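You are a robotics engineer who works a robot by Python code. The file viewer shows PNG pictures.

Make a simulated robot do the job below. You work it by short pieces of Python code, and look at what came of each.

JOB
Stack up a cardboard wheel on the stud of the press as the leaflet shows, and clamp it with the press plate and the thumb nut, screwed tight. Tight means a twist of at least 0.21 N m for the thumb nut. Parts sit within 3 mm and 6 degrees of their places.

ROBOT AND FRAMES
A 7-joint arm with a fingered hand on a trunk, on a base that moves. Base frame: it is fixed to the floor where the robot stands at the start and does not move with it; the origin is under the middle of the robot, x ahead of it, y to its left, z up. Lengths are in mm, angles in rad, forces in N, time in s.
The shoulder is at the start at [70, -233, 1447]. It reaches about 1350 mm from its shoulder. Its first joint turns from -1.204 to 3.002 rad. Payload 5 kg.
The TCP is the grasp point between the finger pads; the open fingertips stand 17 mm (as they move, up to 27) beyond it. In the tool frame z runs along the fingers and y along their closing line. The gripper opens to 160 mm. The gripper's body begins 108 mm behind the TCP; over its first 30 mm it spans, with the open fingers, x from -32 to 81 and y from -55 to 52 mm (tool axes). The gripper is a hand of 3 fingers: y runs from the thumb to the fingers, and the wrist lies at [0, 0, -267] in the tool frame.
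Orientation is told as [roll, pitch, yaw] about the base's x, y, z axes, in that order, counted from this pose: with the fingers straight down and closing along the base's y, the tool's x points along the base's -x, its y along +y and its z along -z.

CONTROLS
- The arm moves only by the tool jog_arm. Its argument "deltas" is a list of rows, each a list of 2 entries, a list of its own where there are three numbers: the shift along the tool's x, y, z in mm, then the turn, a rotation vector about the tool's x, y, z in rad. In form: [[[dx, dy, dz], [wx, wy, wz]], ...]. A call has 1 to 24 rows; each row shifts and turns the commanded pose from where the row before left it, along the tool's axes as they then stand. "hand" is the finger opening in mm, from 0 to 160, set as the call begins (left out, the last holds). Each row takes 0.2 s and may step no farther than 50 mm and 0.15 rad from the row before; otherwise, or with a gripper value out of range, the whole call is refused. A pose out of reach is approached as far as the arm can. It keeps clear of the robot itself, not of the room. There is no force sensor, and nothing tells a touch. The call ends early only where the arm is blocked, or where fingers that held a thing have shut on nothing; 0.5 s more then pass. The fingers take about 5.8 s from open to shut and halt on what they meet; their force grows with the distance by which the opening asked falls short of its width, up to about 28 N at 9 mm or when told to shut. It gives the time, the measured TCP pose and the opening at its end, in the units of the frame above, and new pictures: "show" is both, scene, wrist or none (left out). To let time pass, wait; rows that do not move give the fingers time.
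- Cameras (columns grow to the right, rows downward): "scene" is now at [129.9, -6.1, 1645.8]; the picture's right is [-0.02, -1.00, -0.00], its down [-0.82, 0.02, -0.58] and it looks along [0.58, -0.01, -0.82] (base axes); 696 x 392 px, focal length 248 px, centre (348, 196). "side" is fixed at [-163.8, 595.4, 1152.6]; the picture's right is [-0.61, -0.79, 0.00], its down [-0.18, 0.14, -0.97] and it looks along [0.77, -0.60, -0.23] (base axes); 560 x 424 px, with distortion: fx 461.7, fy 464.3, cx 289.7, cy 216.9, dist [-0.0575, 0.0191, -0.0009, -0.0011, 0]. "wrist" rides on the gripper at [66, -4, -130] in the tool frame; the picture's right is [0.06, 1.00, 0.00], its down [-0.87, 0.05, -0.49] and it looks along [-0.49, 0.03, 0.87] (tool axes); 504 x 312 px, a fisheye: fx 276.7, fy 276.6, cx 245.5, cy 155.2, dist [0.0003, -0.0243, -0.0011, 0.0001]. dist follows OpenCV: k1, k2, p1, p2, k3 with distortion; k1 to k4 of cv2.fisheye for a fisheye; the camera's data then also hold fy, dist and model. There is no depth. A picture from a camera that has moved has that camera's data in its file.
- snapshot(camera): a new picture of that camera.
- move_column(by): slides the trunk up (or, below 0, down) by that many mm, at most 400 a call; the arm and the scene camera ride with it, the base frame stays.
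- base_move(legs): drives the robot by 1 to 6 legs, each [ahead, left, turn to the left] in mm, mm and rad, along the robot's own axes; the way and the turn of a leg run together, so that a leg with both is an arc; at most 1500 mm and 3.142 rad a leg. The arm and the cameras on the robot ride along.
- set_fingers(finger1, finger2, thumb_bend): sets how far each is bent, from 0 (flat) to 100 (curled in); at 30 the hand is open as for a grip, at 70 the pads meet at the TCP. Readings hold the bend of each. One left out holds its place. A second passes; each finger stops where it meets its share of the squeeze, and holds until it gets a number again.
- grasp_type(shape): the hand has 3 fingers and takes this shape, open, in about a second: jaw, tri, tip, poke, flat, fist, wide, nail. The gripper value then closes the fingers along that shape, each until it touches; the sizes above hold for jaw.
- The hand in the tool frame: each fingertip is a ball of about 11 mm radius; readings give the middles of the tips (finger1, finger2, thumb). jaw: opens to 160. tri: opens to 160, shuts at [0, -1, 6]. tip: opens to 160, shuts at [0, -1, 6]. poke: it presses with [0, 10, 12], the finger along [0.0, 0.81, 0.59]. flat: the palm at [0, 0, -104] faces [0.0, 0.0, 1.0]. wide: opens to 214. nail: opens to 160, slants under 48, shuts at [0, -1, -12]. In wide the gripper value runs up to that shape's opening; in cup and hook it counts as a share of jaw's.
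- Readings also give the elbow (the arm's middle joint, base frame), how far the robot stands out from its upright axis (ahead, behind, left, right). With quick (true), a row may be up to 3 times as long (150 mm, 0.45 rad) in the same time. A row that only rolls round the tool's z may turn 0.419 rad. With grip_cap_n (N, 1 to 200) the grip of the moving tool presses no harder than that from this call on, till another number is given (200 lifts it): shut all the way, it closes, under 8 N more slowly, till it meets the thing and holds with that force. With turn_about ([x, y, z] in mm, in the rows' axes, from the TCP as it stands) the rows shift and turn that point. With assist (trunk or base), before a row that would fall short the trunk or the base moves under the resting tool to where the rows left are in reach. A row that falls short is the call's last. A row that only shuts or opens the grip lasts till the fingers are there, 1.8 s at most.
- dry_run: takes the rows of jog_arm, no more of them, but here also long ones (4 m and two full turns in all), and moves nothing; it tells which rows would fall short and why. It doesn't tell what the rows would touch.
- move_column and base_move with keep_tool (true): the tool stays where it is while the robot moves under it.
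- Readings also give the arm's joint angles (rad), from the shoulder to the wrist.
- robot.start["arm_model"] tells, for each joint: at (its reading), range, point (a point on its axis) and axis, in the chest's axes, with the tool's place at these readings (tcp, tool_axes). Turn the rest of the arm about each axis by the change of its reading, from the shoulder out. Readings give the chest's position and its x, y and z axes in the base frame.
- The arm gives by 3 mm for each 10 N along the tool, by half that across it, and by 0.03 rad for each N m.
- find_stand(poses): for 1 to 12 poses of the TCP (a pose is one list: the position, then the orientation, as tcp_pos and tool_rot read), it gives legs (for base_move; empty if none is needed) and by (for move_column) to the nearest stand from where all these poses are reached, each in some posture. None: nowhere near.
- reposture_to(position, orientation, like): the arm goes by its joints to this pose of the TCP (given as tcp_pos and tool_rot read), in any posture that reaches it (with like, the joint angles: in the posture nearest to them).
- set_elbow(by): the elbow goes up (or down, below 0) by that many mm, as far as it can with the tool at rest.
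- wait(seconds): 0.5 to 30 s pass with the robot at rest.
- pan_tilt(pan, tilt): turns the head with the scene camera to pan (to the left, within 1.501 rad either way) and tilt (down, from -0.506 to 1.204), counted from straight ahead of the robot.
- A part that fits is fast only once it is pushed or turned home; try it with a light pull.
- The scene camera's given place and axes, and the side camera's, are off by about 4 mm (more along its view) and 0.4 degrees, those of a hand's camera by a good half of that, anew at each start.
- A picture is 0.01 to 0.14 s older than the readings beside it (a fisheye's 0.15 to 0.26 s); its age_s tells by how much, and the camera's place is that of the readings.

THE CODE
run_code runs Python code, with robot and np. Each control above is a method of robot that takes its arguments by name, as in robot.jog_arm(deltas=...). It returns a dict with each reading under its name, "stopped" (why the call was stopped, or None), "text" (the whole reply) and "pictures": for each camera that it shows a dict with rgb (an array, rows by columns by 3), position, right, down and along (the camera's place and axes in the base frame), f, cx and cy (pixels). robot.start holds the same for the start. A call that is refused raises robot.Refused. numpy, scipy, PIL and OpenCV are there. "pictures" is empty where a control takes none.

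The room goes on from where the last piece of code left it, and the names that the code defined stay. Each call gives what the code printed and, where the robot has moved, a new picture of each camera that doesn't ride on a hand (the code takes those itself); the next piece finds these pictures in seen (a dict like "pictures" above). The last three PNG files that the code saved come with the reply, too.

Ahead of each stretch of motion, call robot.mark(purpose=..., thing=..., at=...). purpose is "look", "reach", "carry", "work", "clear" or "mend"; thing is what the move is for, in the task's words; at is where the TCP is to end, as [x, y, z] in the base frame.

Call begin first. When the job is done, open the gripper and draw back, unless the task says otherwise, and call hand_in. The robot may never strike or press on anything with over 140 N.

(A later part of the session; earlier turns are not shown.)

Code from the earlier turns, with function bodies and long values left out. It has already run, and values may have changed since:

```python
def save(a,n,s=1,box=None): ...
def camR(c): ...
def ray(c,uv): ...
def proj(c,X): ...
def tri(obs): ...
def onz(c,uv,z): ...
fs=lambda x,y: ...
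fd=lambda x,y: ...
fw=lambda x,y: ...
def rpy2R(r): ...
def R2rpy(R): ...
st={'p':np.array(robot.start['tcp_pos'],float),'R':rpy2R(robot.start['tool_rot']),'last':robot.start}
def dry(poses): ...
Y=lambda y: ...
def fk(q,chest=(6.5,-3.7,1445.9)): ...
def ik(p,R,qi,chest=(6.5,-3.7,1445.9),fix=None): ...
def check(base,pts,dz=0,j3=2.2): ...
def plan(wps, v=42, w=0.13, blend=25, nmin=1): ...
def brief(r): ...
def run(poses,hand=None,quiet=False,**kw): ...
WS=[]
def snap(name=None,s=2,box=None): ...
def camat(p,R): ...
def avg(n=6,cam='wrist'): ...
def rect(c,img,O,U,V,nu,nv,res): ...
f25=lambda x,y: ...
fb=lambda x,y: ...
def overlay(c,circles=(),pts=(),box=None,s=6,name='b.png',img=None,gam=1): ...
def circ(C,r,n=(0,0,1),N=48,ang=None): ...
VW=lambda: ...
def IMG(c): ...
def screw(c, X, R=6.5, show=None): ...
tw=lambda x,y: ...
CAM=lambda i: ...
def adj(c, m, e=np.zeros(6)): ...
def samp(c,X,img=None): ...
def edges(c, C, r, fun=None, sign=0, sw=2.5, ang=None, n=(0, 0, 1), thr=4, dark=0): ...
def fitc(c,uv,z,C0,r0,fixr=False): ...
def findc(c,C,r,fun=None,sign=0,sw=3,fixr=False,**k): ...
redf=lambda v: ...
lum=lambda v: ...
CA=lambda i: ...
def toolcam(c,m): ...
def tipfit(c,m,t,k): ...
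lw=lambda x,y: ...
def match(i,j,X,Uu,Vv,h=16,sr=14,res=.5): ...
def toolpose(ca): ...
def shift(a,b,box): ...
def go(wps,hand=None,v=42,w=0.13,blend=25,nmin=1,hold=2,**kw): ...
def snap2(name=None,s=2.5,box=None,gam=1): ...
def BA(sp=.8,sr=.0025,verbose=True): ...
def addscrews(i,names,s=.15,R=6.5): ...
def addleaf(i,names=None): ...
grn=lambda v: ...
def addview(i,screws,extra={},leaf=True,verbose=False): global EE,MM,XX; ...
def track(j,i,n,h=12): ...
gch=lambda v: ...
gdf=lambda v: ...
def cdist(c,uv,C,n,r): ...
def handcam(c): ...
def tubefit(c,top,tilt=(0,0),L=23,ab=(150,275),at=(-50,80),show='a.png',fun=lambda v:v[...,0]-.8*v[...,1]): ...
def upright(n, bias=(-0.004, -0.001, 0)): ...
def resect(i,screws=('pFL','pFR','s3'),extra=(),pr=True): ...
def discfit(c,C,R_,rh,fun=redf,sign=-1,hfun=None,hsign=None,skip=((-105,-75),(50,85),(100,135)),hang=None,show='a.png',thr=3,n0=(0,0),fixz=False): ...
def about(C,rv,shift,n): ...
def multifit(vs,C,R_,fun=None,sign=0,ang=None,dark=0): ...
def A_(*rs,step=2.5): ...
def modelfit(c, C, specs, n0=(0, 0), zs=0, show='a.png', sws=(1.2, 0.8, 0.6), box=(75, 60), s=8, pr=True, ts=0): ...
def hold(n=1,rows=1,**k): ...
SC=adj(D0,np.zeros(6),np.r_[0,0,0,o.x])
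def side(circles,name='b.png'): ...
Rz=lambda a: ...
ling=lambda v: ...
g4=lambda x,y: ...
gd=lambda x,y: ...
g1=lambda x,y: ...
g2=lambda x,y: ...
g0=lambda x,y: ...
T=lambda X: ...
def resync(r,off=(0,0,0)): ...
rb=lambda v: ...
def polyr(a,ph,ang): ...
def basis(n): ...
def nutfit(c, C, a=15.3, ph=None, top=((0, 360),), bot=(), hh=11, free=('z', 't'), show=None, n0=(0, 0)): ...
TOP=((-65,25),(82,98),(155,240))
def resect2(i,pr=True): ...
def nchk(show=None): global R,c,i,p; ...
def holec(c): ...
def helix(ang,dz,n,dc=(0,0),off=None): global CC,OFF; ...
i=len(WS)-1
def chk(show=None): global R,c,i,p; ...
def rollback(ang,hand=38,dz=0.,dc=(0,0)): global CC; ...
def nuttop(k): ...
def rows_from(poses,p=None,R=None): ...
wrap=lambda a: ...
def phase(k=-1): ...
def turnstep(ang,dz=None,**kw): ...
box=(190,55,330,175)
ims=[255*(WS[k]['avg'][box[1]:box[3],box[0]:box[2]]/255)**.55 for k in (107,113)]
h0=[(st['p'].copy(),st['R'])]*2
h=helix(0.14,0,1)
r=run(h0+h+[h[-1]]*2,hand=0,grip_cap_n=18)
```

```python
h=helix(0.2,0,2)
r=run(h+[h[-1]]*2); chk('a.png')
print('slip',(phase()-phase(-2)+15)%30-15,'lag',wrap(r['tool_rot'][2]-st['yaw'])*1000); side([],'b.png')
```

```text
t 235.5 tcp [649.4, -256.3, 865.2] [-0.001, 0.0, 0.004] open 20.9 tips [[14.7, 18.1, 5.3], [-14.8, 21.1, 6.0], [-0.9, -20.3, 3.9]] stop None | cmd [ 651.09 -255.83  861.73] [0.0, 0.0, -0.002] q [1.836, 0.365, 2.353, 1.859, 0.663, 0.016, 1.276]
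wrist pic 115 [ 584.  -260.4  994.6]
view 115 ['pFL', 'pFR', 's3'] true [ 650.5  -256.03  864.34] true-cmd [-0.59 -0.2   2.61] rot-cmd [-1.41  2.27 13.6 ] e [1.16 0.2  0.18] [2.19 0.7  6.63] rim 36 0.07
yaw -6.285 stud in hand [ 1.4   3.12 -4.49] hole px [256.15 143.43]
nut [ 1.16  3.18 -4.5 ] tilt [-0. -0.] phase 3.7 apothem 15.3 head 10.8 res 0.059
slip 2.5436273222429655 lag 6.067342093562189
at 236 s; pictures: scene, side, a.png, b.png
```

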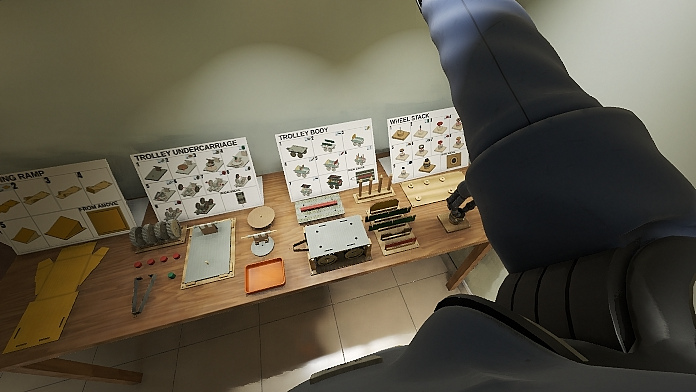

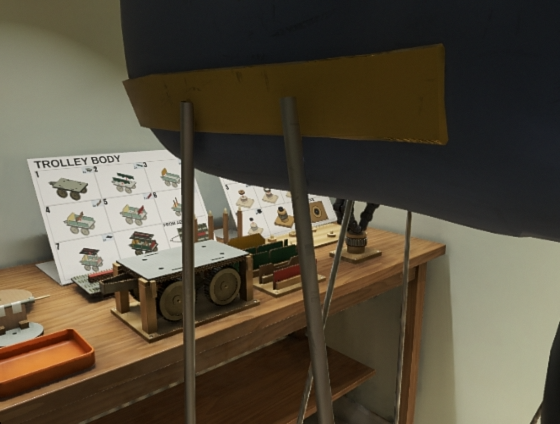

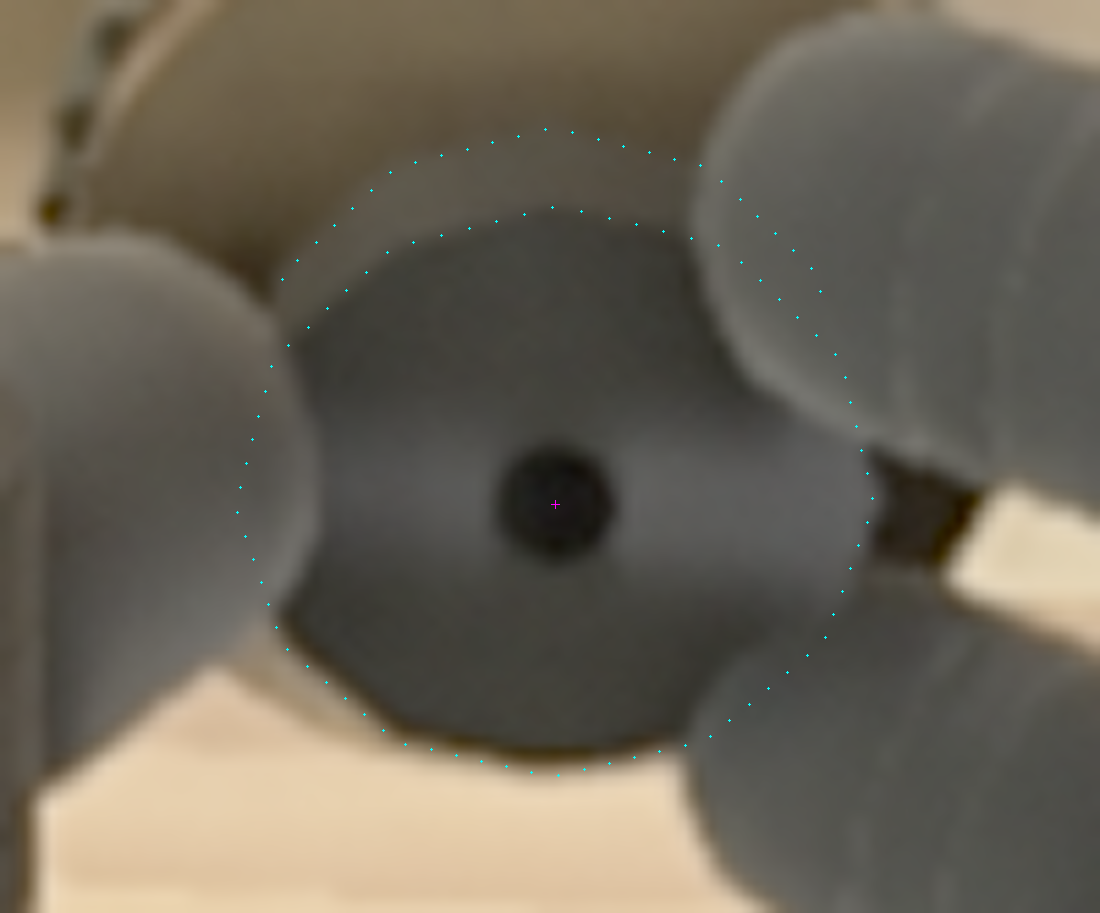

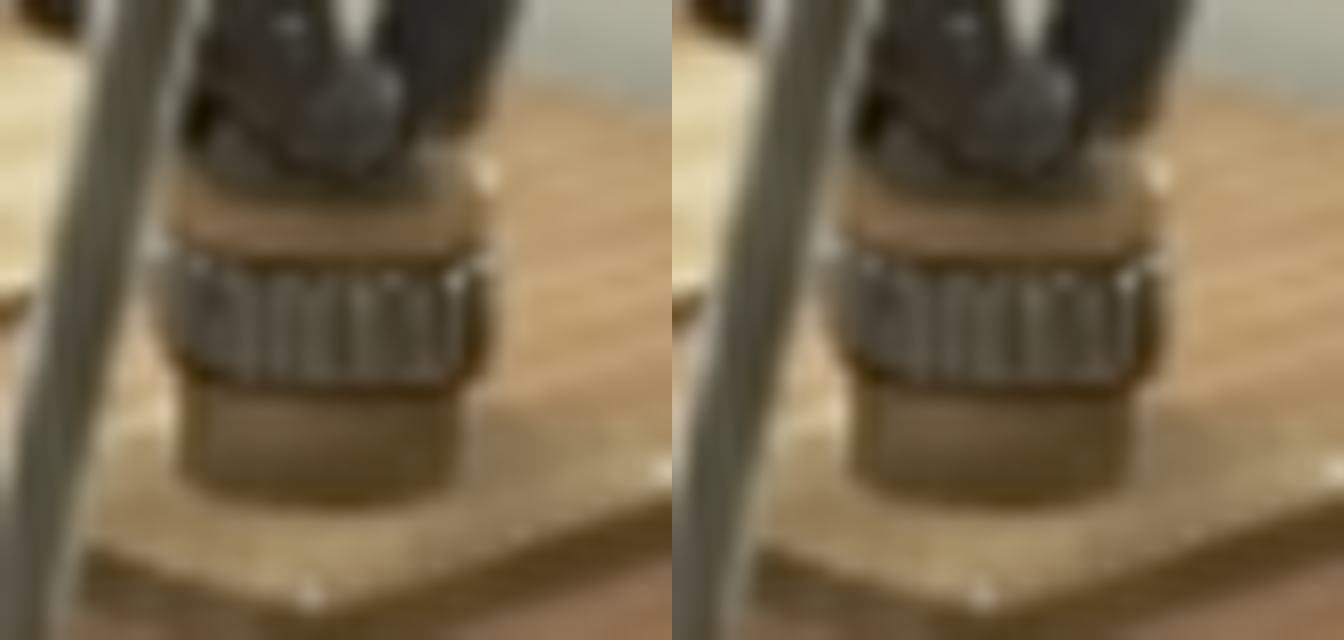

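```python
h=helix(0.29,0,2)
r=run(h+[h[-1]]*2); chk('a.png')
print('slip',(phase()-phase(-2)+5)%30-5,'lag',wrap(r['tool_rot'][2]-st['yaw'])*1000); side([],'b.png')
```

```text
t 236.4 tcp [648.7, -255.6, 865.7] [-0.001, 0.004, -0.28] open 21.0 tips [[14.7, 18.1, 5.3], [-14.8, 21.1, 6.0], [-0.9, -20.3, 3.9]] stop None | cmd [ 650.33 -255.81  861.73] [0.0, 0.0, -0.292] q [1.826, 0.356, 2.342, 1.859, 0.679, 0.014, 1.571]
wrist pic 116 [ 585.  -240.5  995.8]
view 116 ['pFL', 'pFR'] true [ 649.37 -255.64  864.39] true-cmd [-0.97  0.17  2.67] rot-cmd [-3.02  1.53 16.98] e [ 0.37 -0.38 -1.06] [-0.57 -0.68  5.56] rim 27 -0.07
yaw -6.575 stud in hand [ 1.65  3.33 -4.49] hole px [256.14 143.99]
nut [ 1.52  3.22 -4.5 ] tilt [-0. -0.] phase 6.9 apothem 15.3 head 10.8 res 0.05
slip 3.231724871069968 lag 12.067342093562416
at 236 s; pictures: scene, side, a.png, b.png
```

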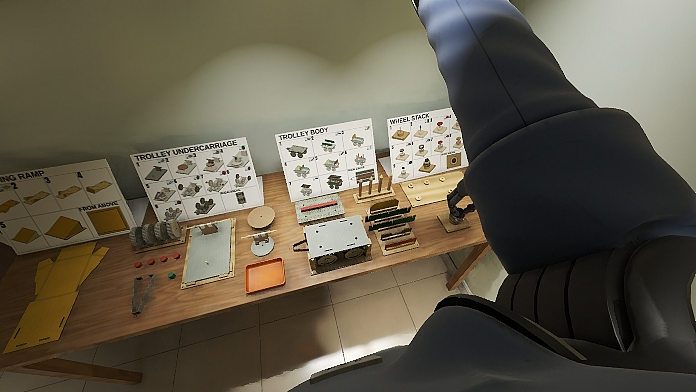

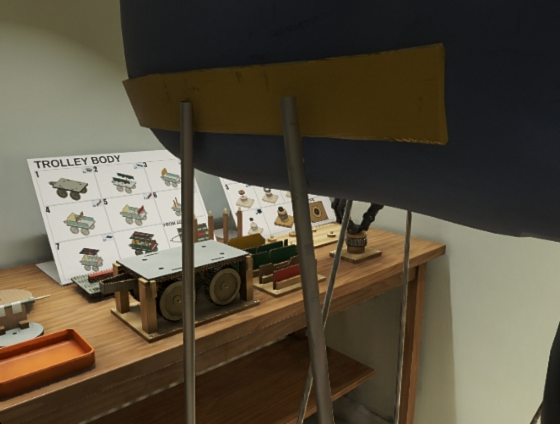

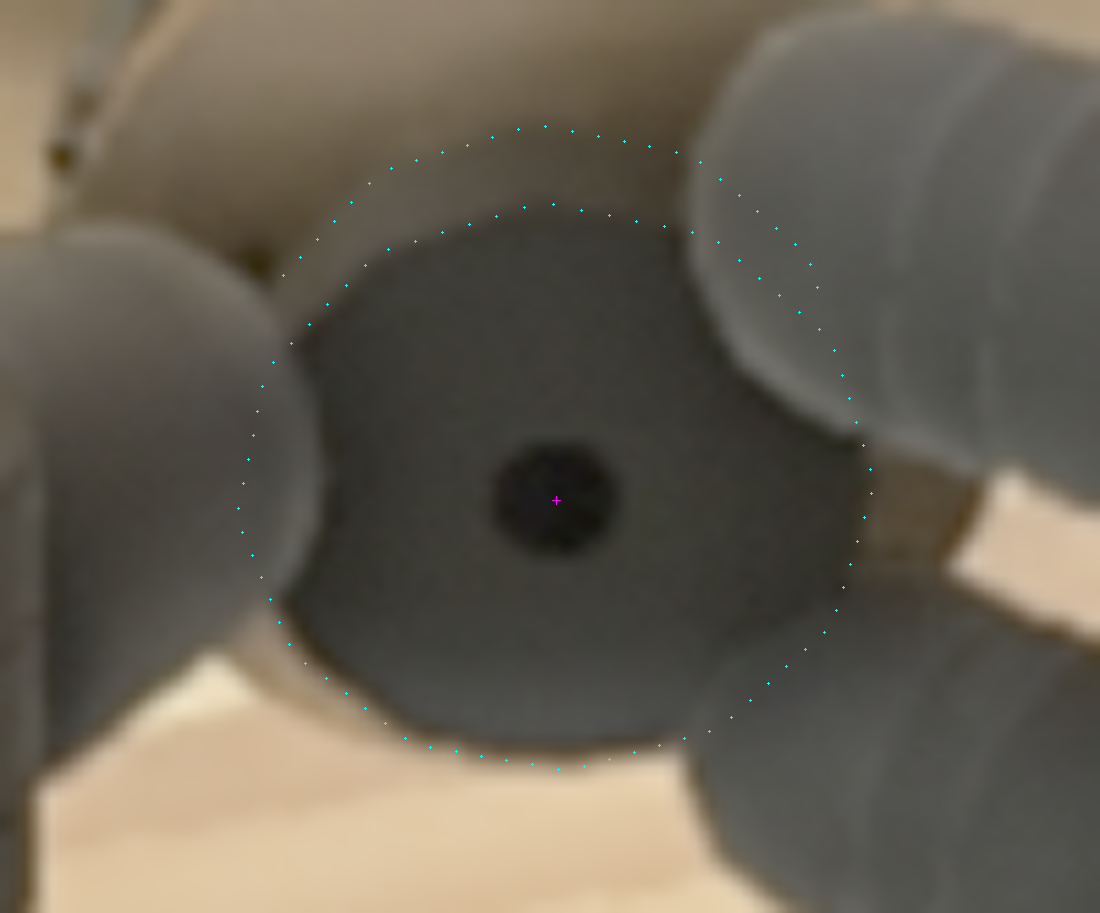

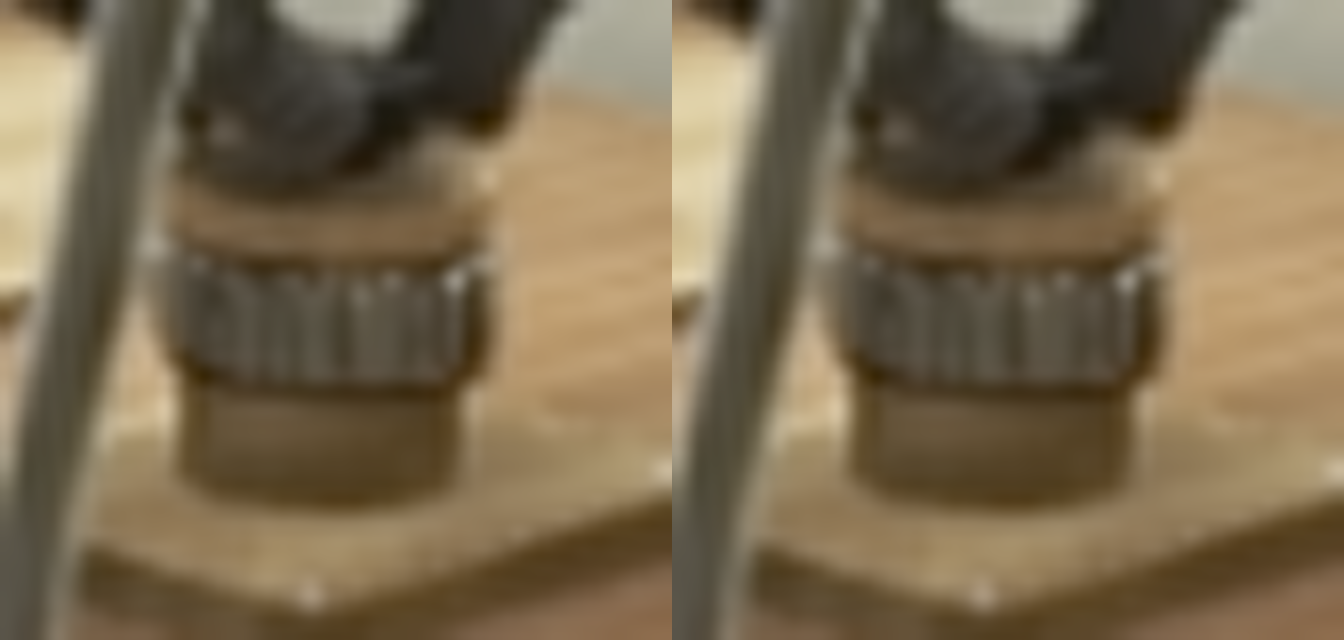

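```python
h=helix(0.18,0,2)
r=run(h+[h[-1]]*3); chk('a.png')
print('slip',(phase()-phase(-2)+5)%30-5,'lag',wrap(r['tool_rot'][2]-st['yaw'])*1000); side([],'b.png')
```

```text
t 237.7 tcp [648.4, -255.2, 863.1] [-0.005, 0.003, -0.461] open 20.9 tips [[15.1, 18.3, 4.6], [-14.8, 21.1, 6.0], [-0.9, -20.3, 3.9]] stop None | cmd [ 649.88 -255.68  861.73] [0.0, 0.0, -0.472] q [1.845, 0.374, 2.363, 1.862, 0.646, 0.023, 1.737]
wrist pic 117 [ 588.  -227.8  994. ]
view 117 ['pFL', 'pFR'] true [ 648.49 -255.04  863.92] true-cmd [-1.39  0.64  2.2 ] rot-cmd [-2.1   5.7  10.86] e [ 0.79 -0.95  0.51] [0.6  1.3  1.57] rim 21 0.12
yaw -6.755 stud in hand [ 2.08  3.43 -4.48] hole px [256.27 144.83]
nut [ 1.98  3.32 -4.5 ] tilt [-0. -0.] phase 9.7 apothem 15.3 head 10.8 res 0.071
slip 2.7850199571874805 lag 11.06734209356297
at 238 s; pictures: scene, side, a.png, b.png
```

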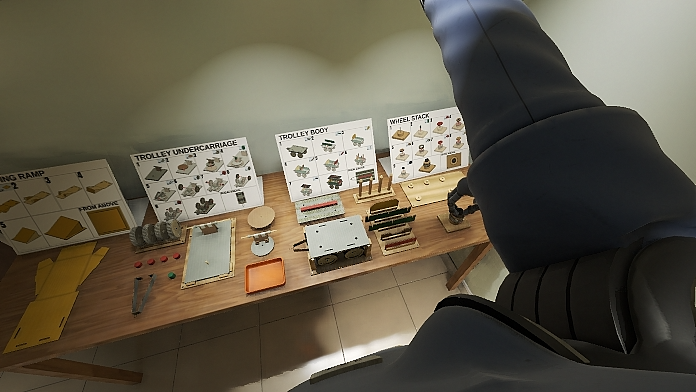

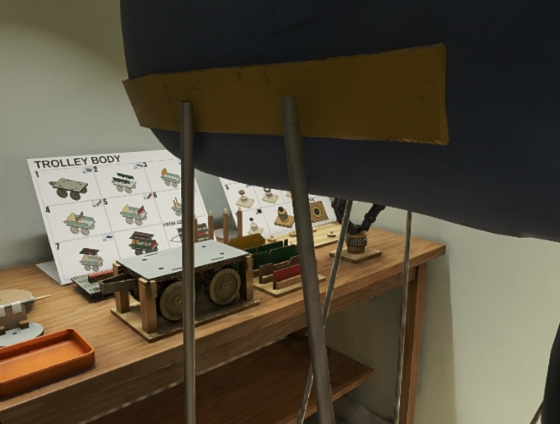

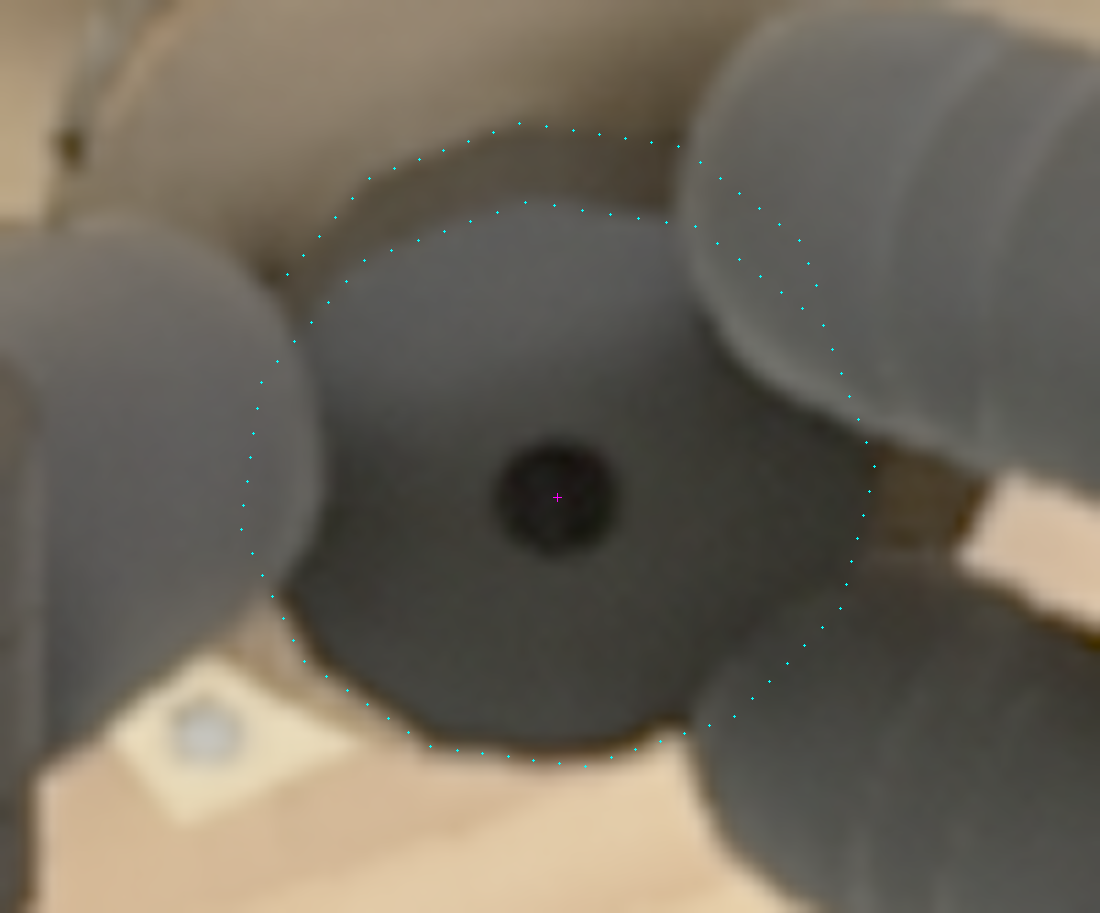

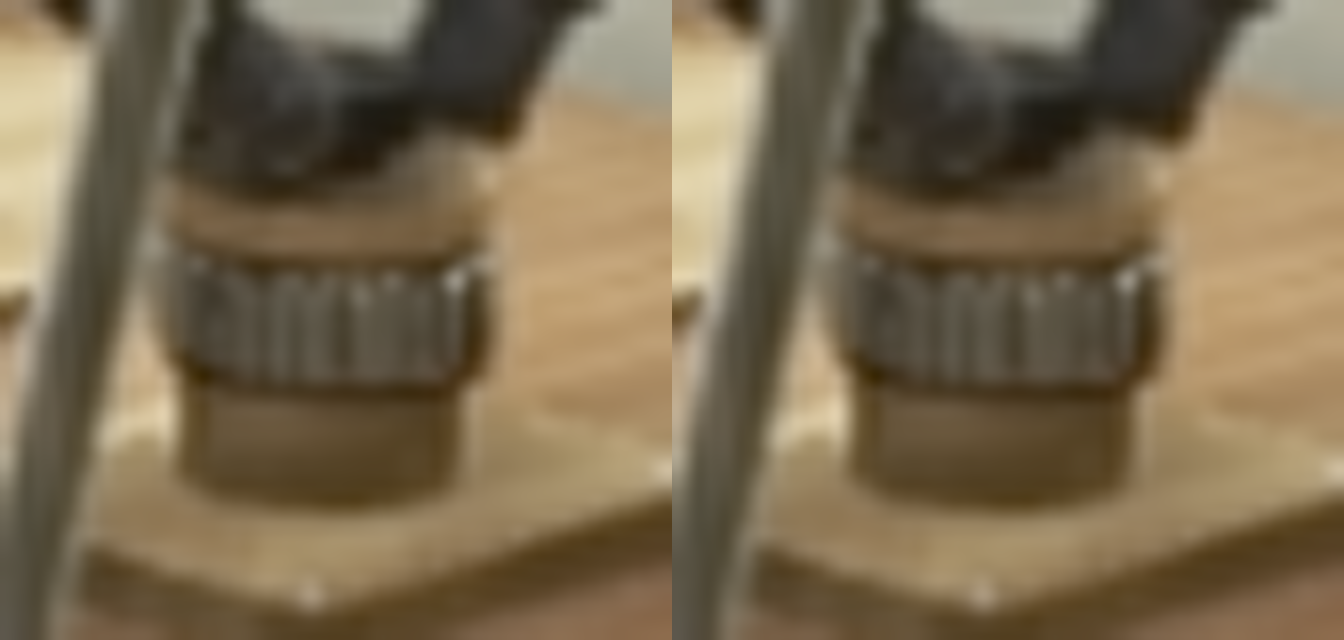

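```python
h0=[(st['p'].copy(),st['R'])]*2
h=helix(0.29,0,2)
r=run(h0+h+[h[-1]]*3,hand=0,grip_cap_n=26); chk('a.png')
print('slip',(phase()-phase(-2)+5)%30-5,'lag',wrap(r['tool_rot'][2]-st['yaw'])*1000); side([],'b.png')
```

```text
t 239.2 tcp [647.1, -253.9, 865.2] [-0.003, 0.003, -0.749] open 20.3 tips [[15.1, 18.3, 4.6], [-14.8, 21.1, 6.0], [-0.5, -20.0, 4.6]] stop None | cmd [ 649.21 -255.32  861.73] [0.0, 0.0, -0.762] q [1.845, 0.372, 2.361, 1.866, 0.649, 0.021, 2.023]
wrist pic 118 [ 596.2 -210.5  994.6]
view 118 ['pFL', 'tFL'] true [ 647.56 -253.71  864.64] true-cmd [-1.66  1.61  2.91] rot-cmd [-1.17  4.12 12.03] e [ 1.37 -0.91  0.49] [0.05 0.01 0.56] rim 19 0.09
yaw -7.045 stud in hand [ 2.6   3.54 -4.48] hole px [256.61 145.64]
nut [-0.33  2.98 -4.5 ] tilt [-0. -0.] phase 27.9 apothem 15.3 head 10.8 res 0.151
slip 18.193728944754 lag 13.067342093563639
at 239 s; pictures: scene, side, a.png, b.png
```

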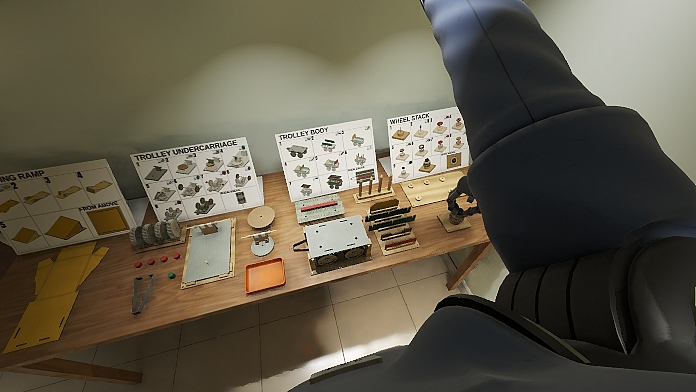

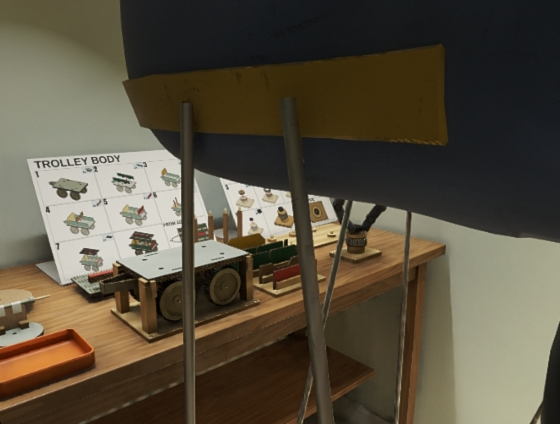

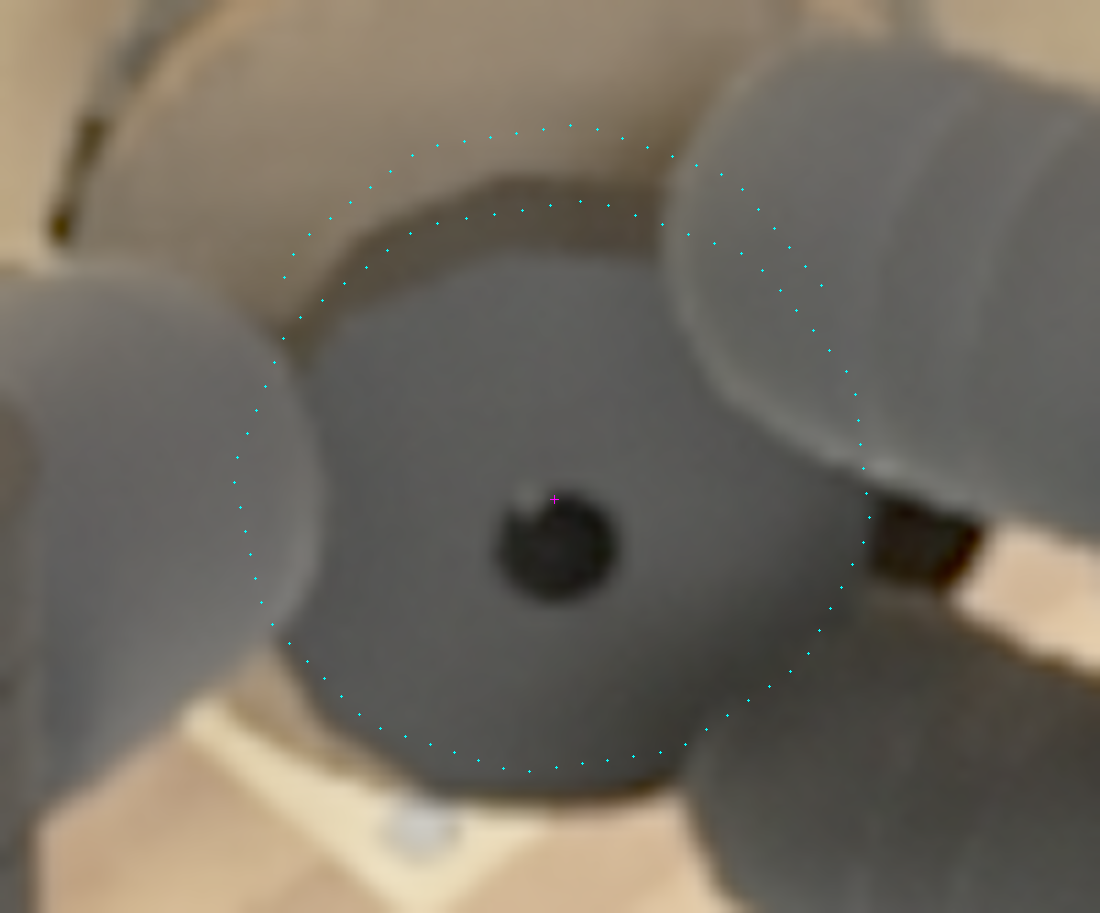

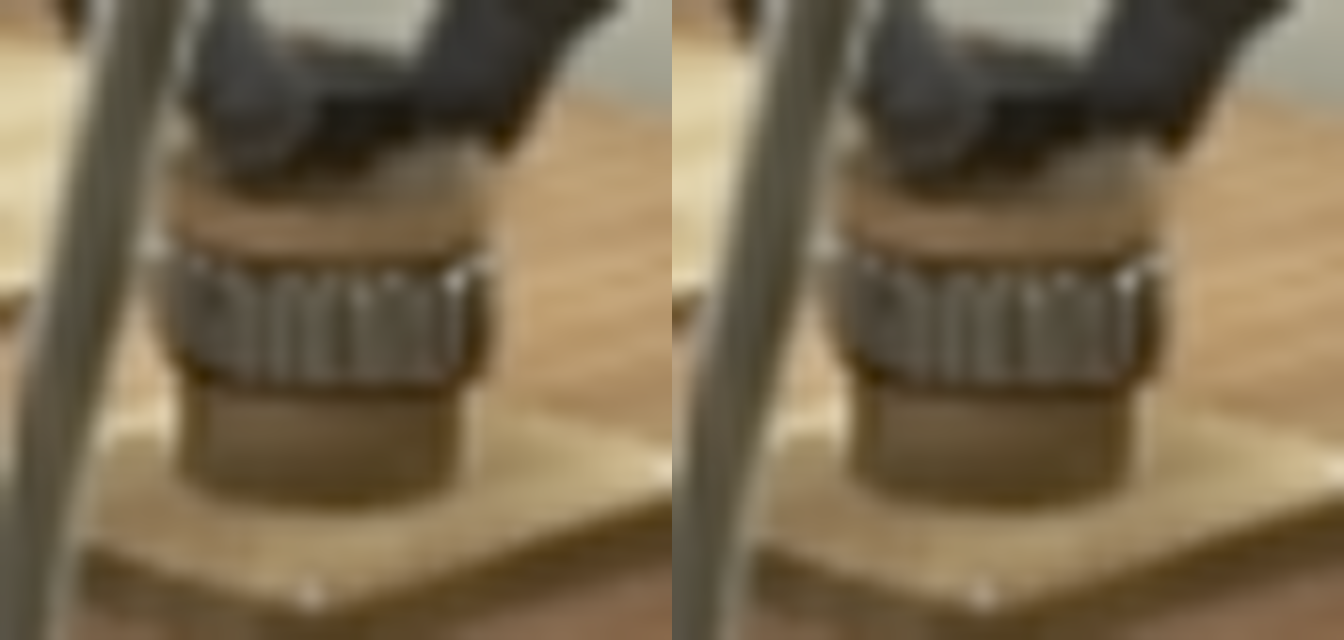

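```python
o1=nutfit(handcam(WS[118]),np.array([2.5,3.5,-4.5]),top=TOP,hh=10.8,free=())
WS[118]['avg']=avg(8)
robot.mark(purpose='clear',thing='thumb nut',at=[610.,-235.,1010.])
r=run([(st['p'].copy(),st['R'])]*3,hand=42)
chk('a.png');print('lag',wrap(r['tool_rot'][2]-st['yaw'])*1000);nuttop(i); side([],'b.png')
WS[i]['avg']=avg(8)
save(np.vstack([WS[118]['avg'],WS[i]['avg']]),'c.png',1.8)
```

```text
nut [ 2.36  3.36 -4.5 ] tilt [-0. -0.] phase 15.1 apothem 15.3 head 10.8 res 0.066
t 240.8 tcp [648.3, -253.0, 866.5] [0.001, 0.002, -0.761] open 42.2 tips [[15.0, 31.8, 5.7], [-15.9, 31.8, 6.4], [0.0, -32.9, 5.1]] stop None | cmd [ 649.21 -255.32  861.73] [0.0, 0.0, -0.762] q [1.848, 0.375, 2.363, 1.864, 0.646, 0.021, 2.033]
wrist pic 119 [ 597.4 -210.2  995.3]
view 119 ['pFL', 'tFL'] true [ 649.35 -254.13  865.59] true-cmd [0.13 1.19 3.86] rot-cmd [-0.34  2.67  0.62] e [ 2.26 -1.16  0.71] [ 1.16 -0.07  1.22] rim 18 0.12
yaw -7.045 stud in hand [ 0.97  2.62 -4.49] hole px [254.82 142.03]
nut [ 0.4  2.4 -4.5] tilt [-0. -0.] phase 14.1 apothem 15.3 head 10.8 res 0.038
lag 1.0673420935631839
nut [-0.07  2.38 -3.52] tilt [-0. -0.] phase 14.8 apothem 15.3 head 10.8 res 0.066
top [ 650.93 -252.36  862.06] on the axis [ 651.79 -252.98  859.95]
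at 241 s; pictures: scene, side, a.png, b.png, c.png
```

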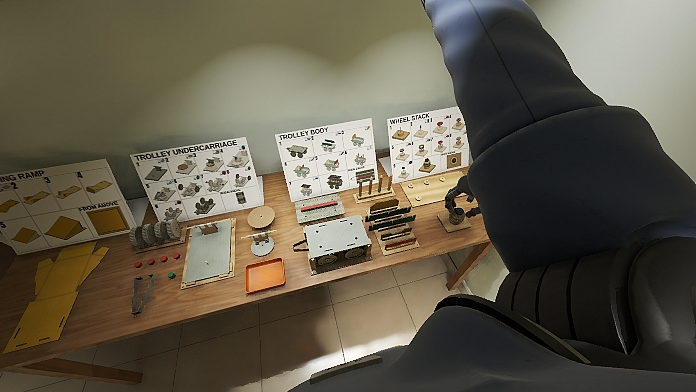

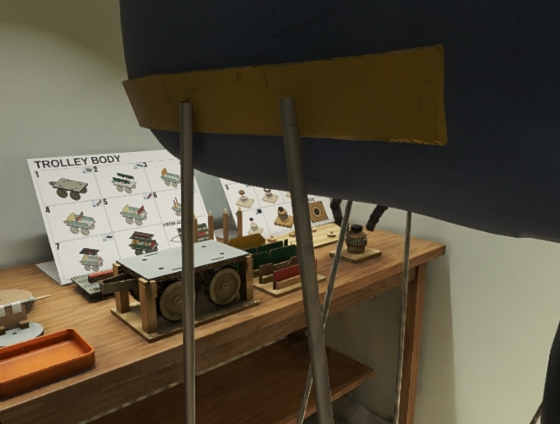

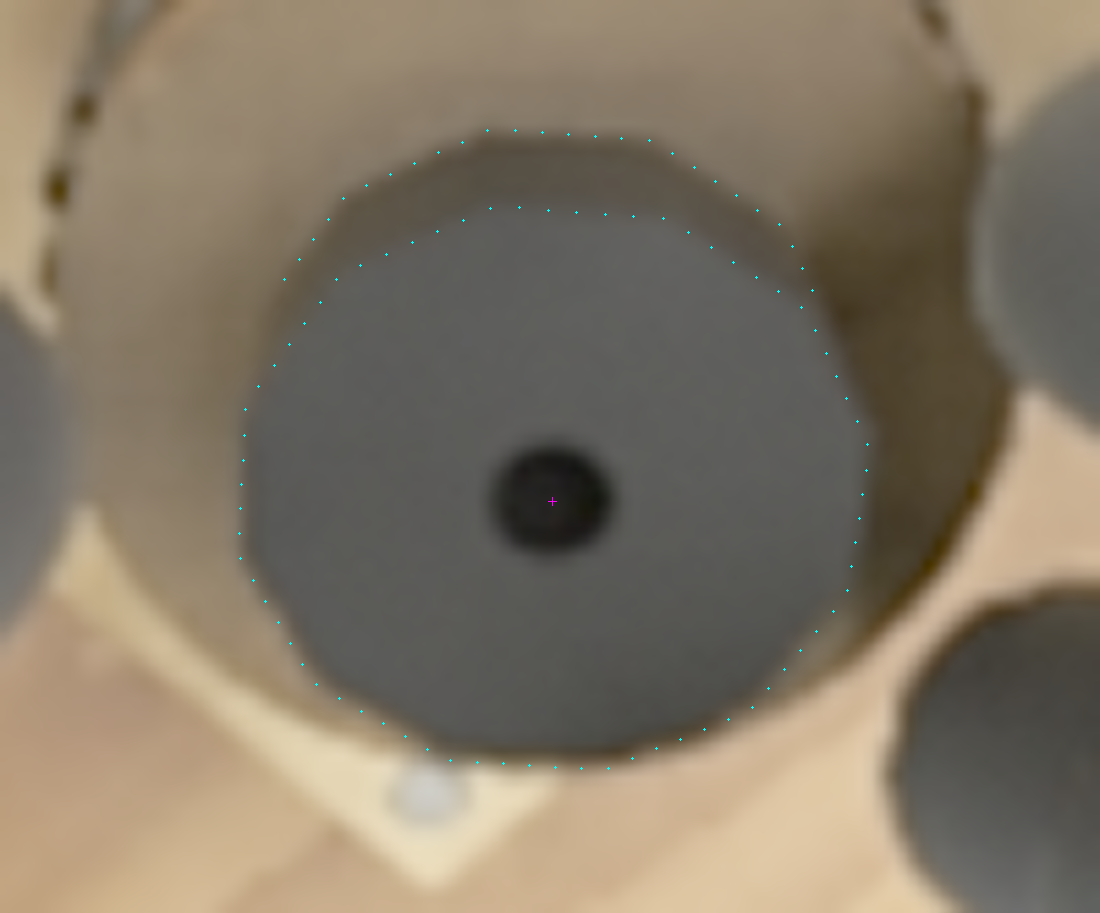

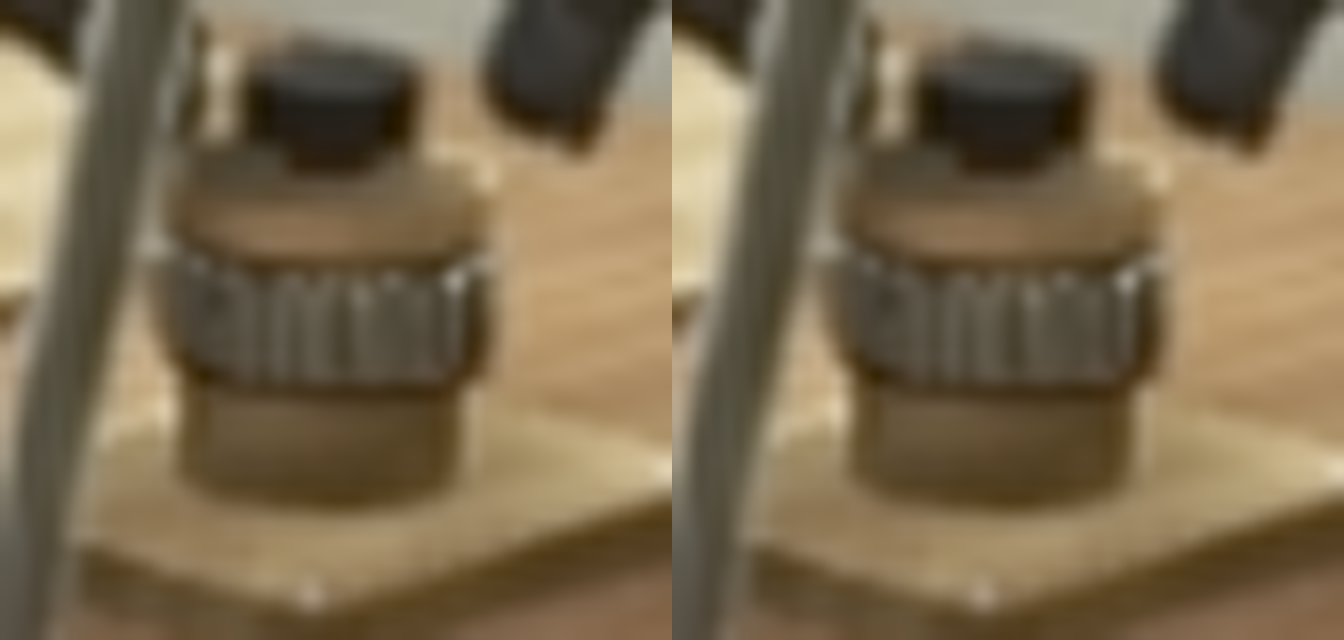

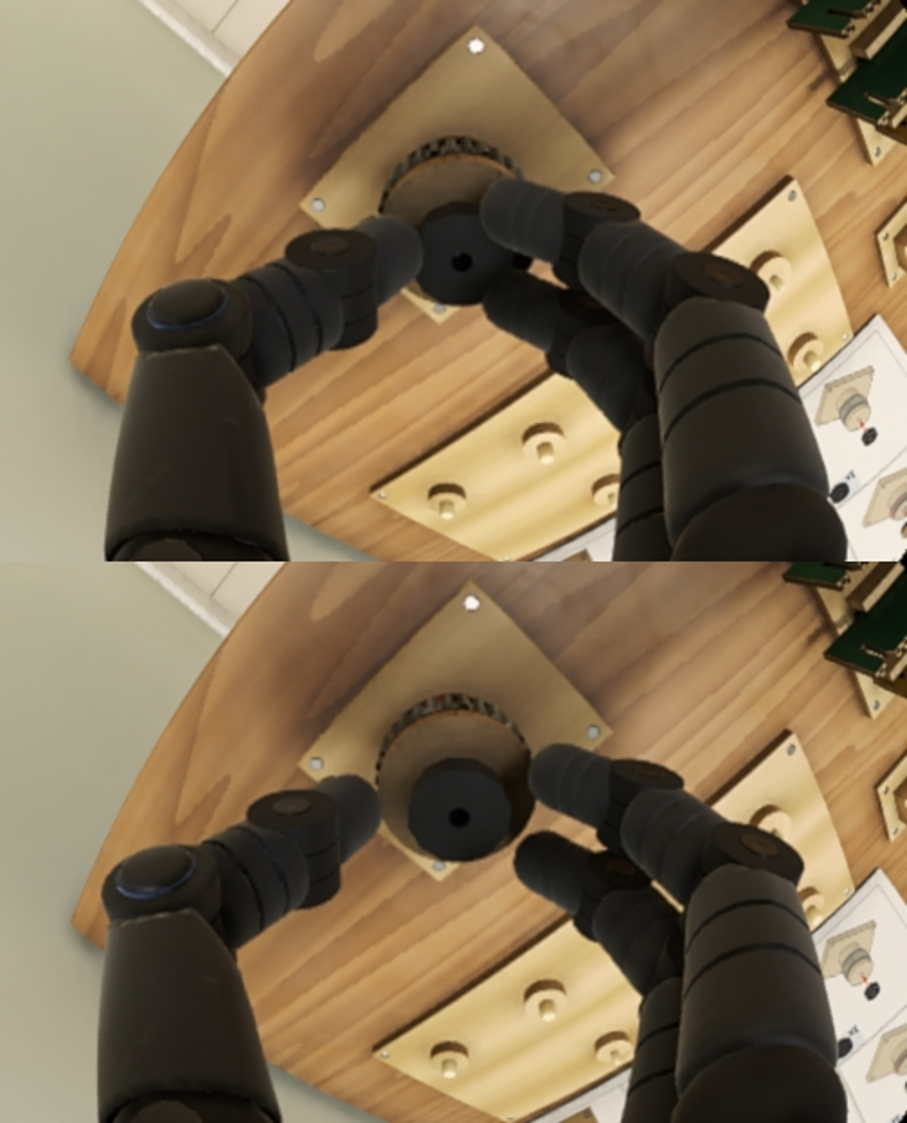

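```python
p0=st['p'].copy();Rr=st['R']
wps=[(p0+[0,0,70],Rr),(np.array([610.,-235.,1010.]),Rr)]
r=go(wps,v=35,hold=3)
c=snap2('a.png',2.2,gam=.7)
SC['avg']=avg(8,'side');save(255*(SC['avg'][205:280,315:400]/255)**.7,'b.png',11)
sc=avg(4,'scene');save(sc[90:330,120:520],'c.png',3)
```

```text
t 242.9 tcp [609.8, -234.6, 1012.5] [0.001, 0.002, -0.761] open 42.2 tips [[15.0, 31.8, 5.7], [-15.9, 31.8, 6.4], [0.0, -32.9, 5.1]] stop None | cmd [ 610. -235. 1010.] [0.0, 0.0, -0.762] q [2.093, 0.258, 2.169, 2.096, 0.705, 0.113, 1.927]
wrist pic 120 [ 559.4 -191.2 1142.8]
at 243 s; pictures: scene, side, a.png, b.png, c.png
```

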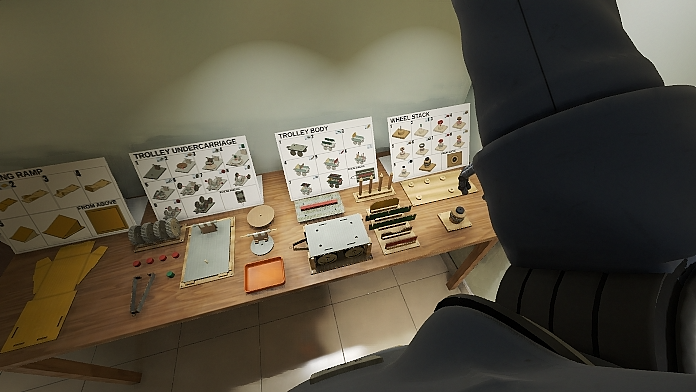

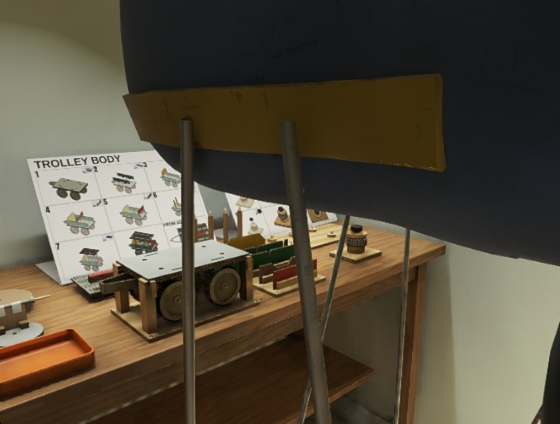

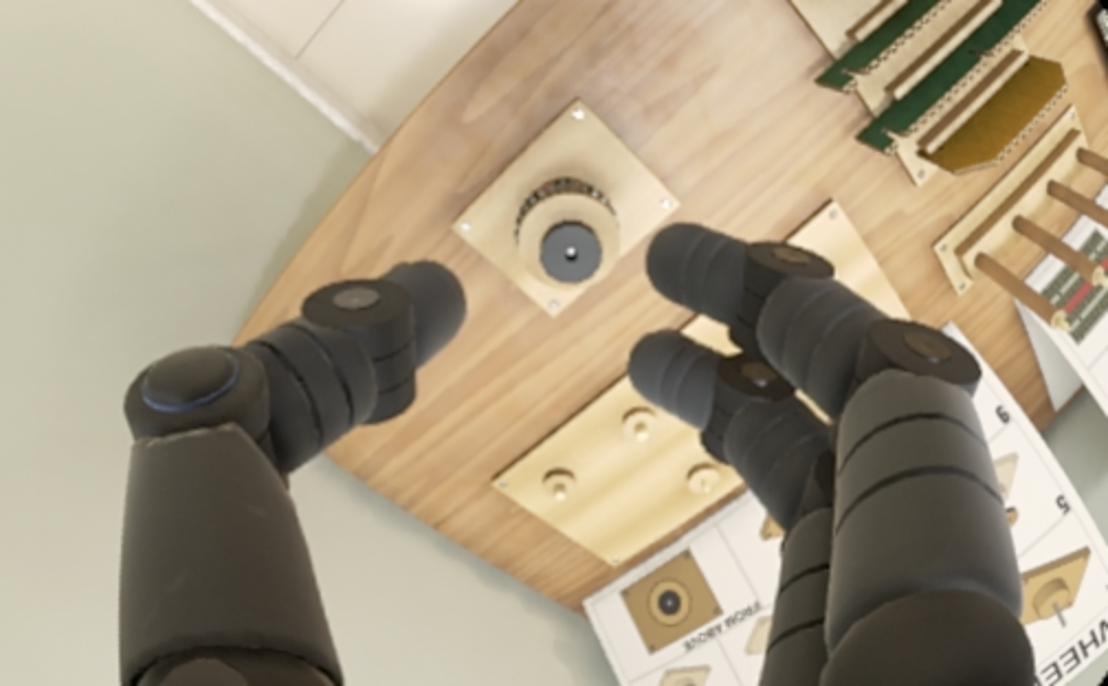

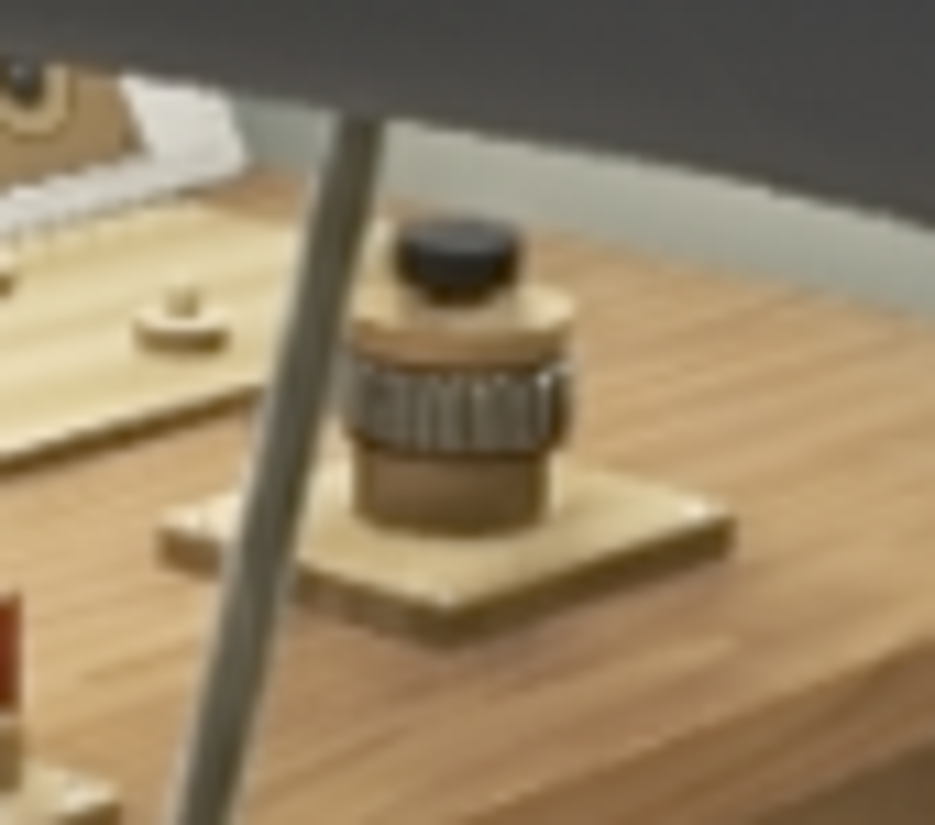

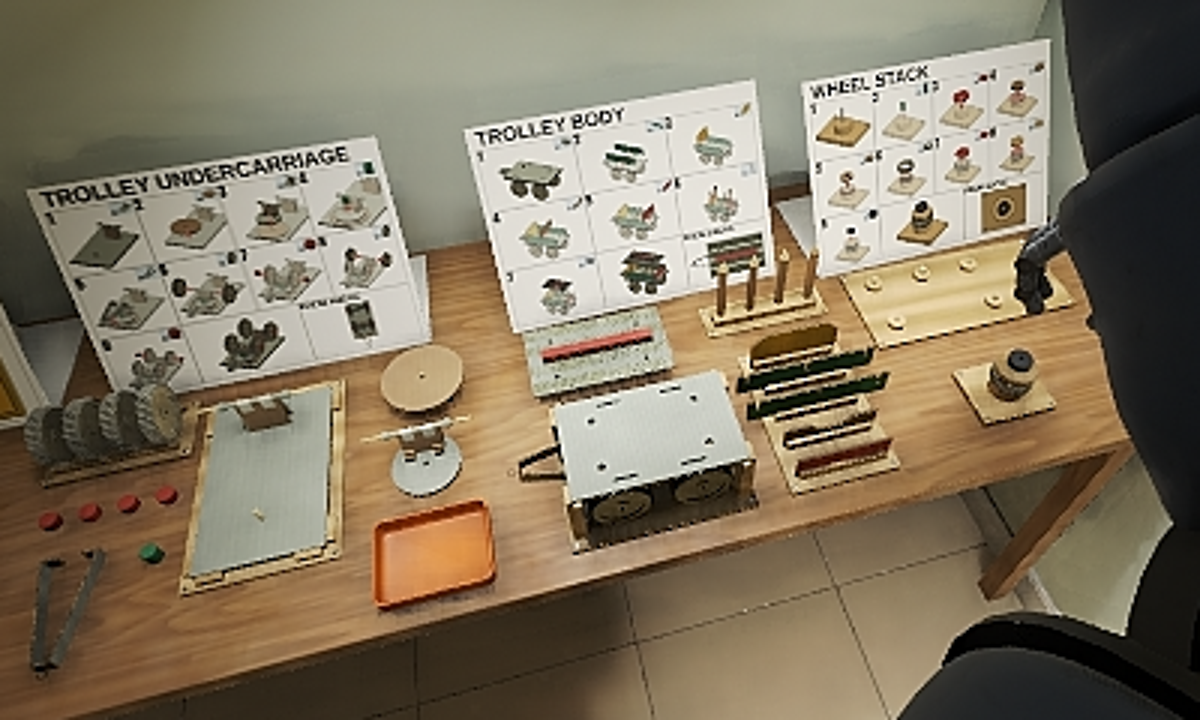

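```python
s0=np.array(robot.start['pictures']['side']['rgb'],float);s1=SC['avg']
save(np.vstack([s0[150:400,:470],s1[150:400,:470]]),'a.png',2.2)
save(np.array(robot.start['pictures']['scene']['rgb'],float),'b.png',1.8)
```

```text
at 243 s; pictures: a.png, b.png
```

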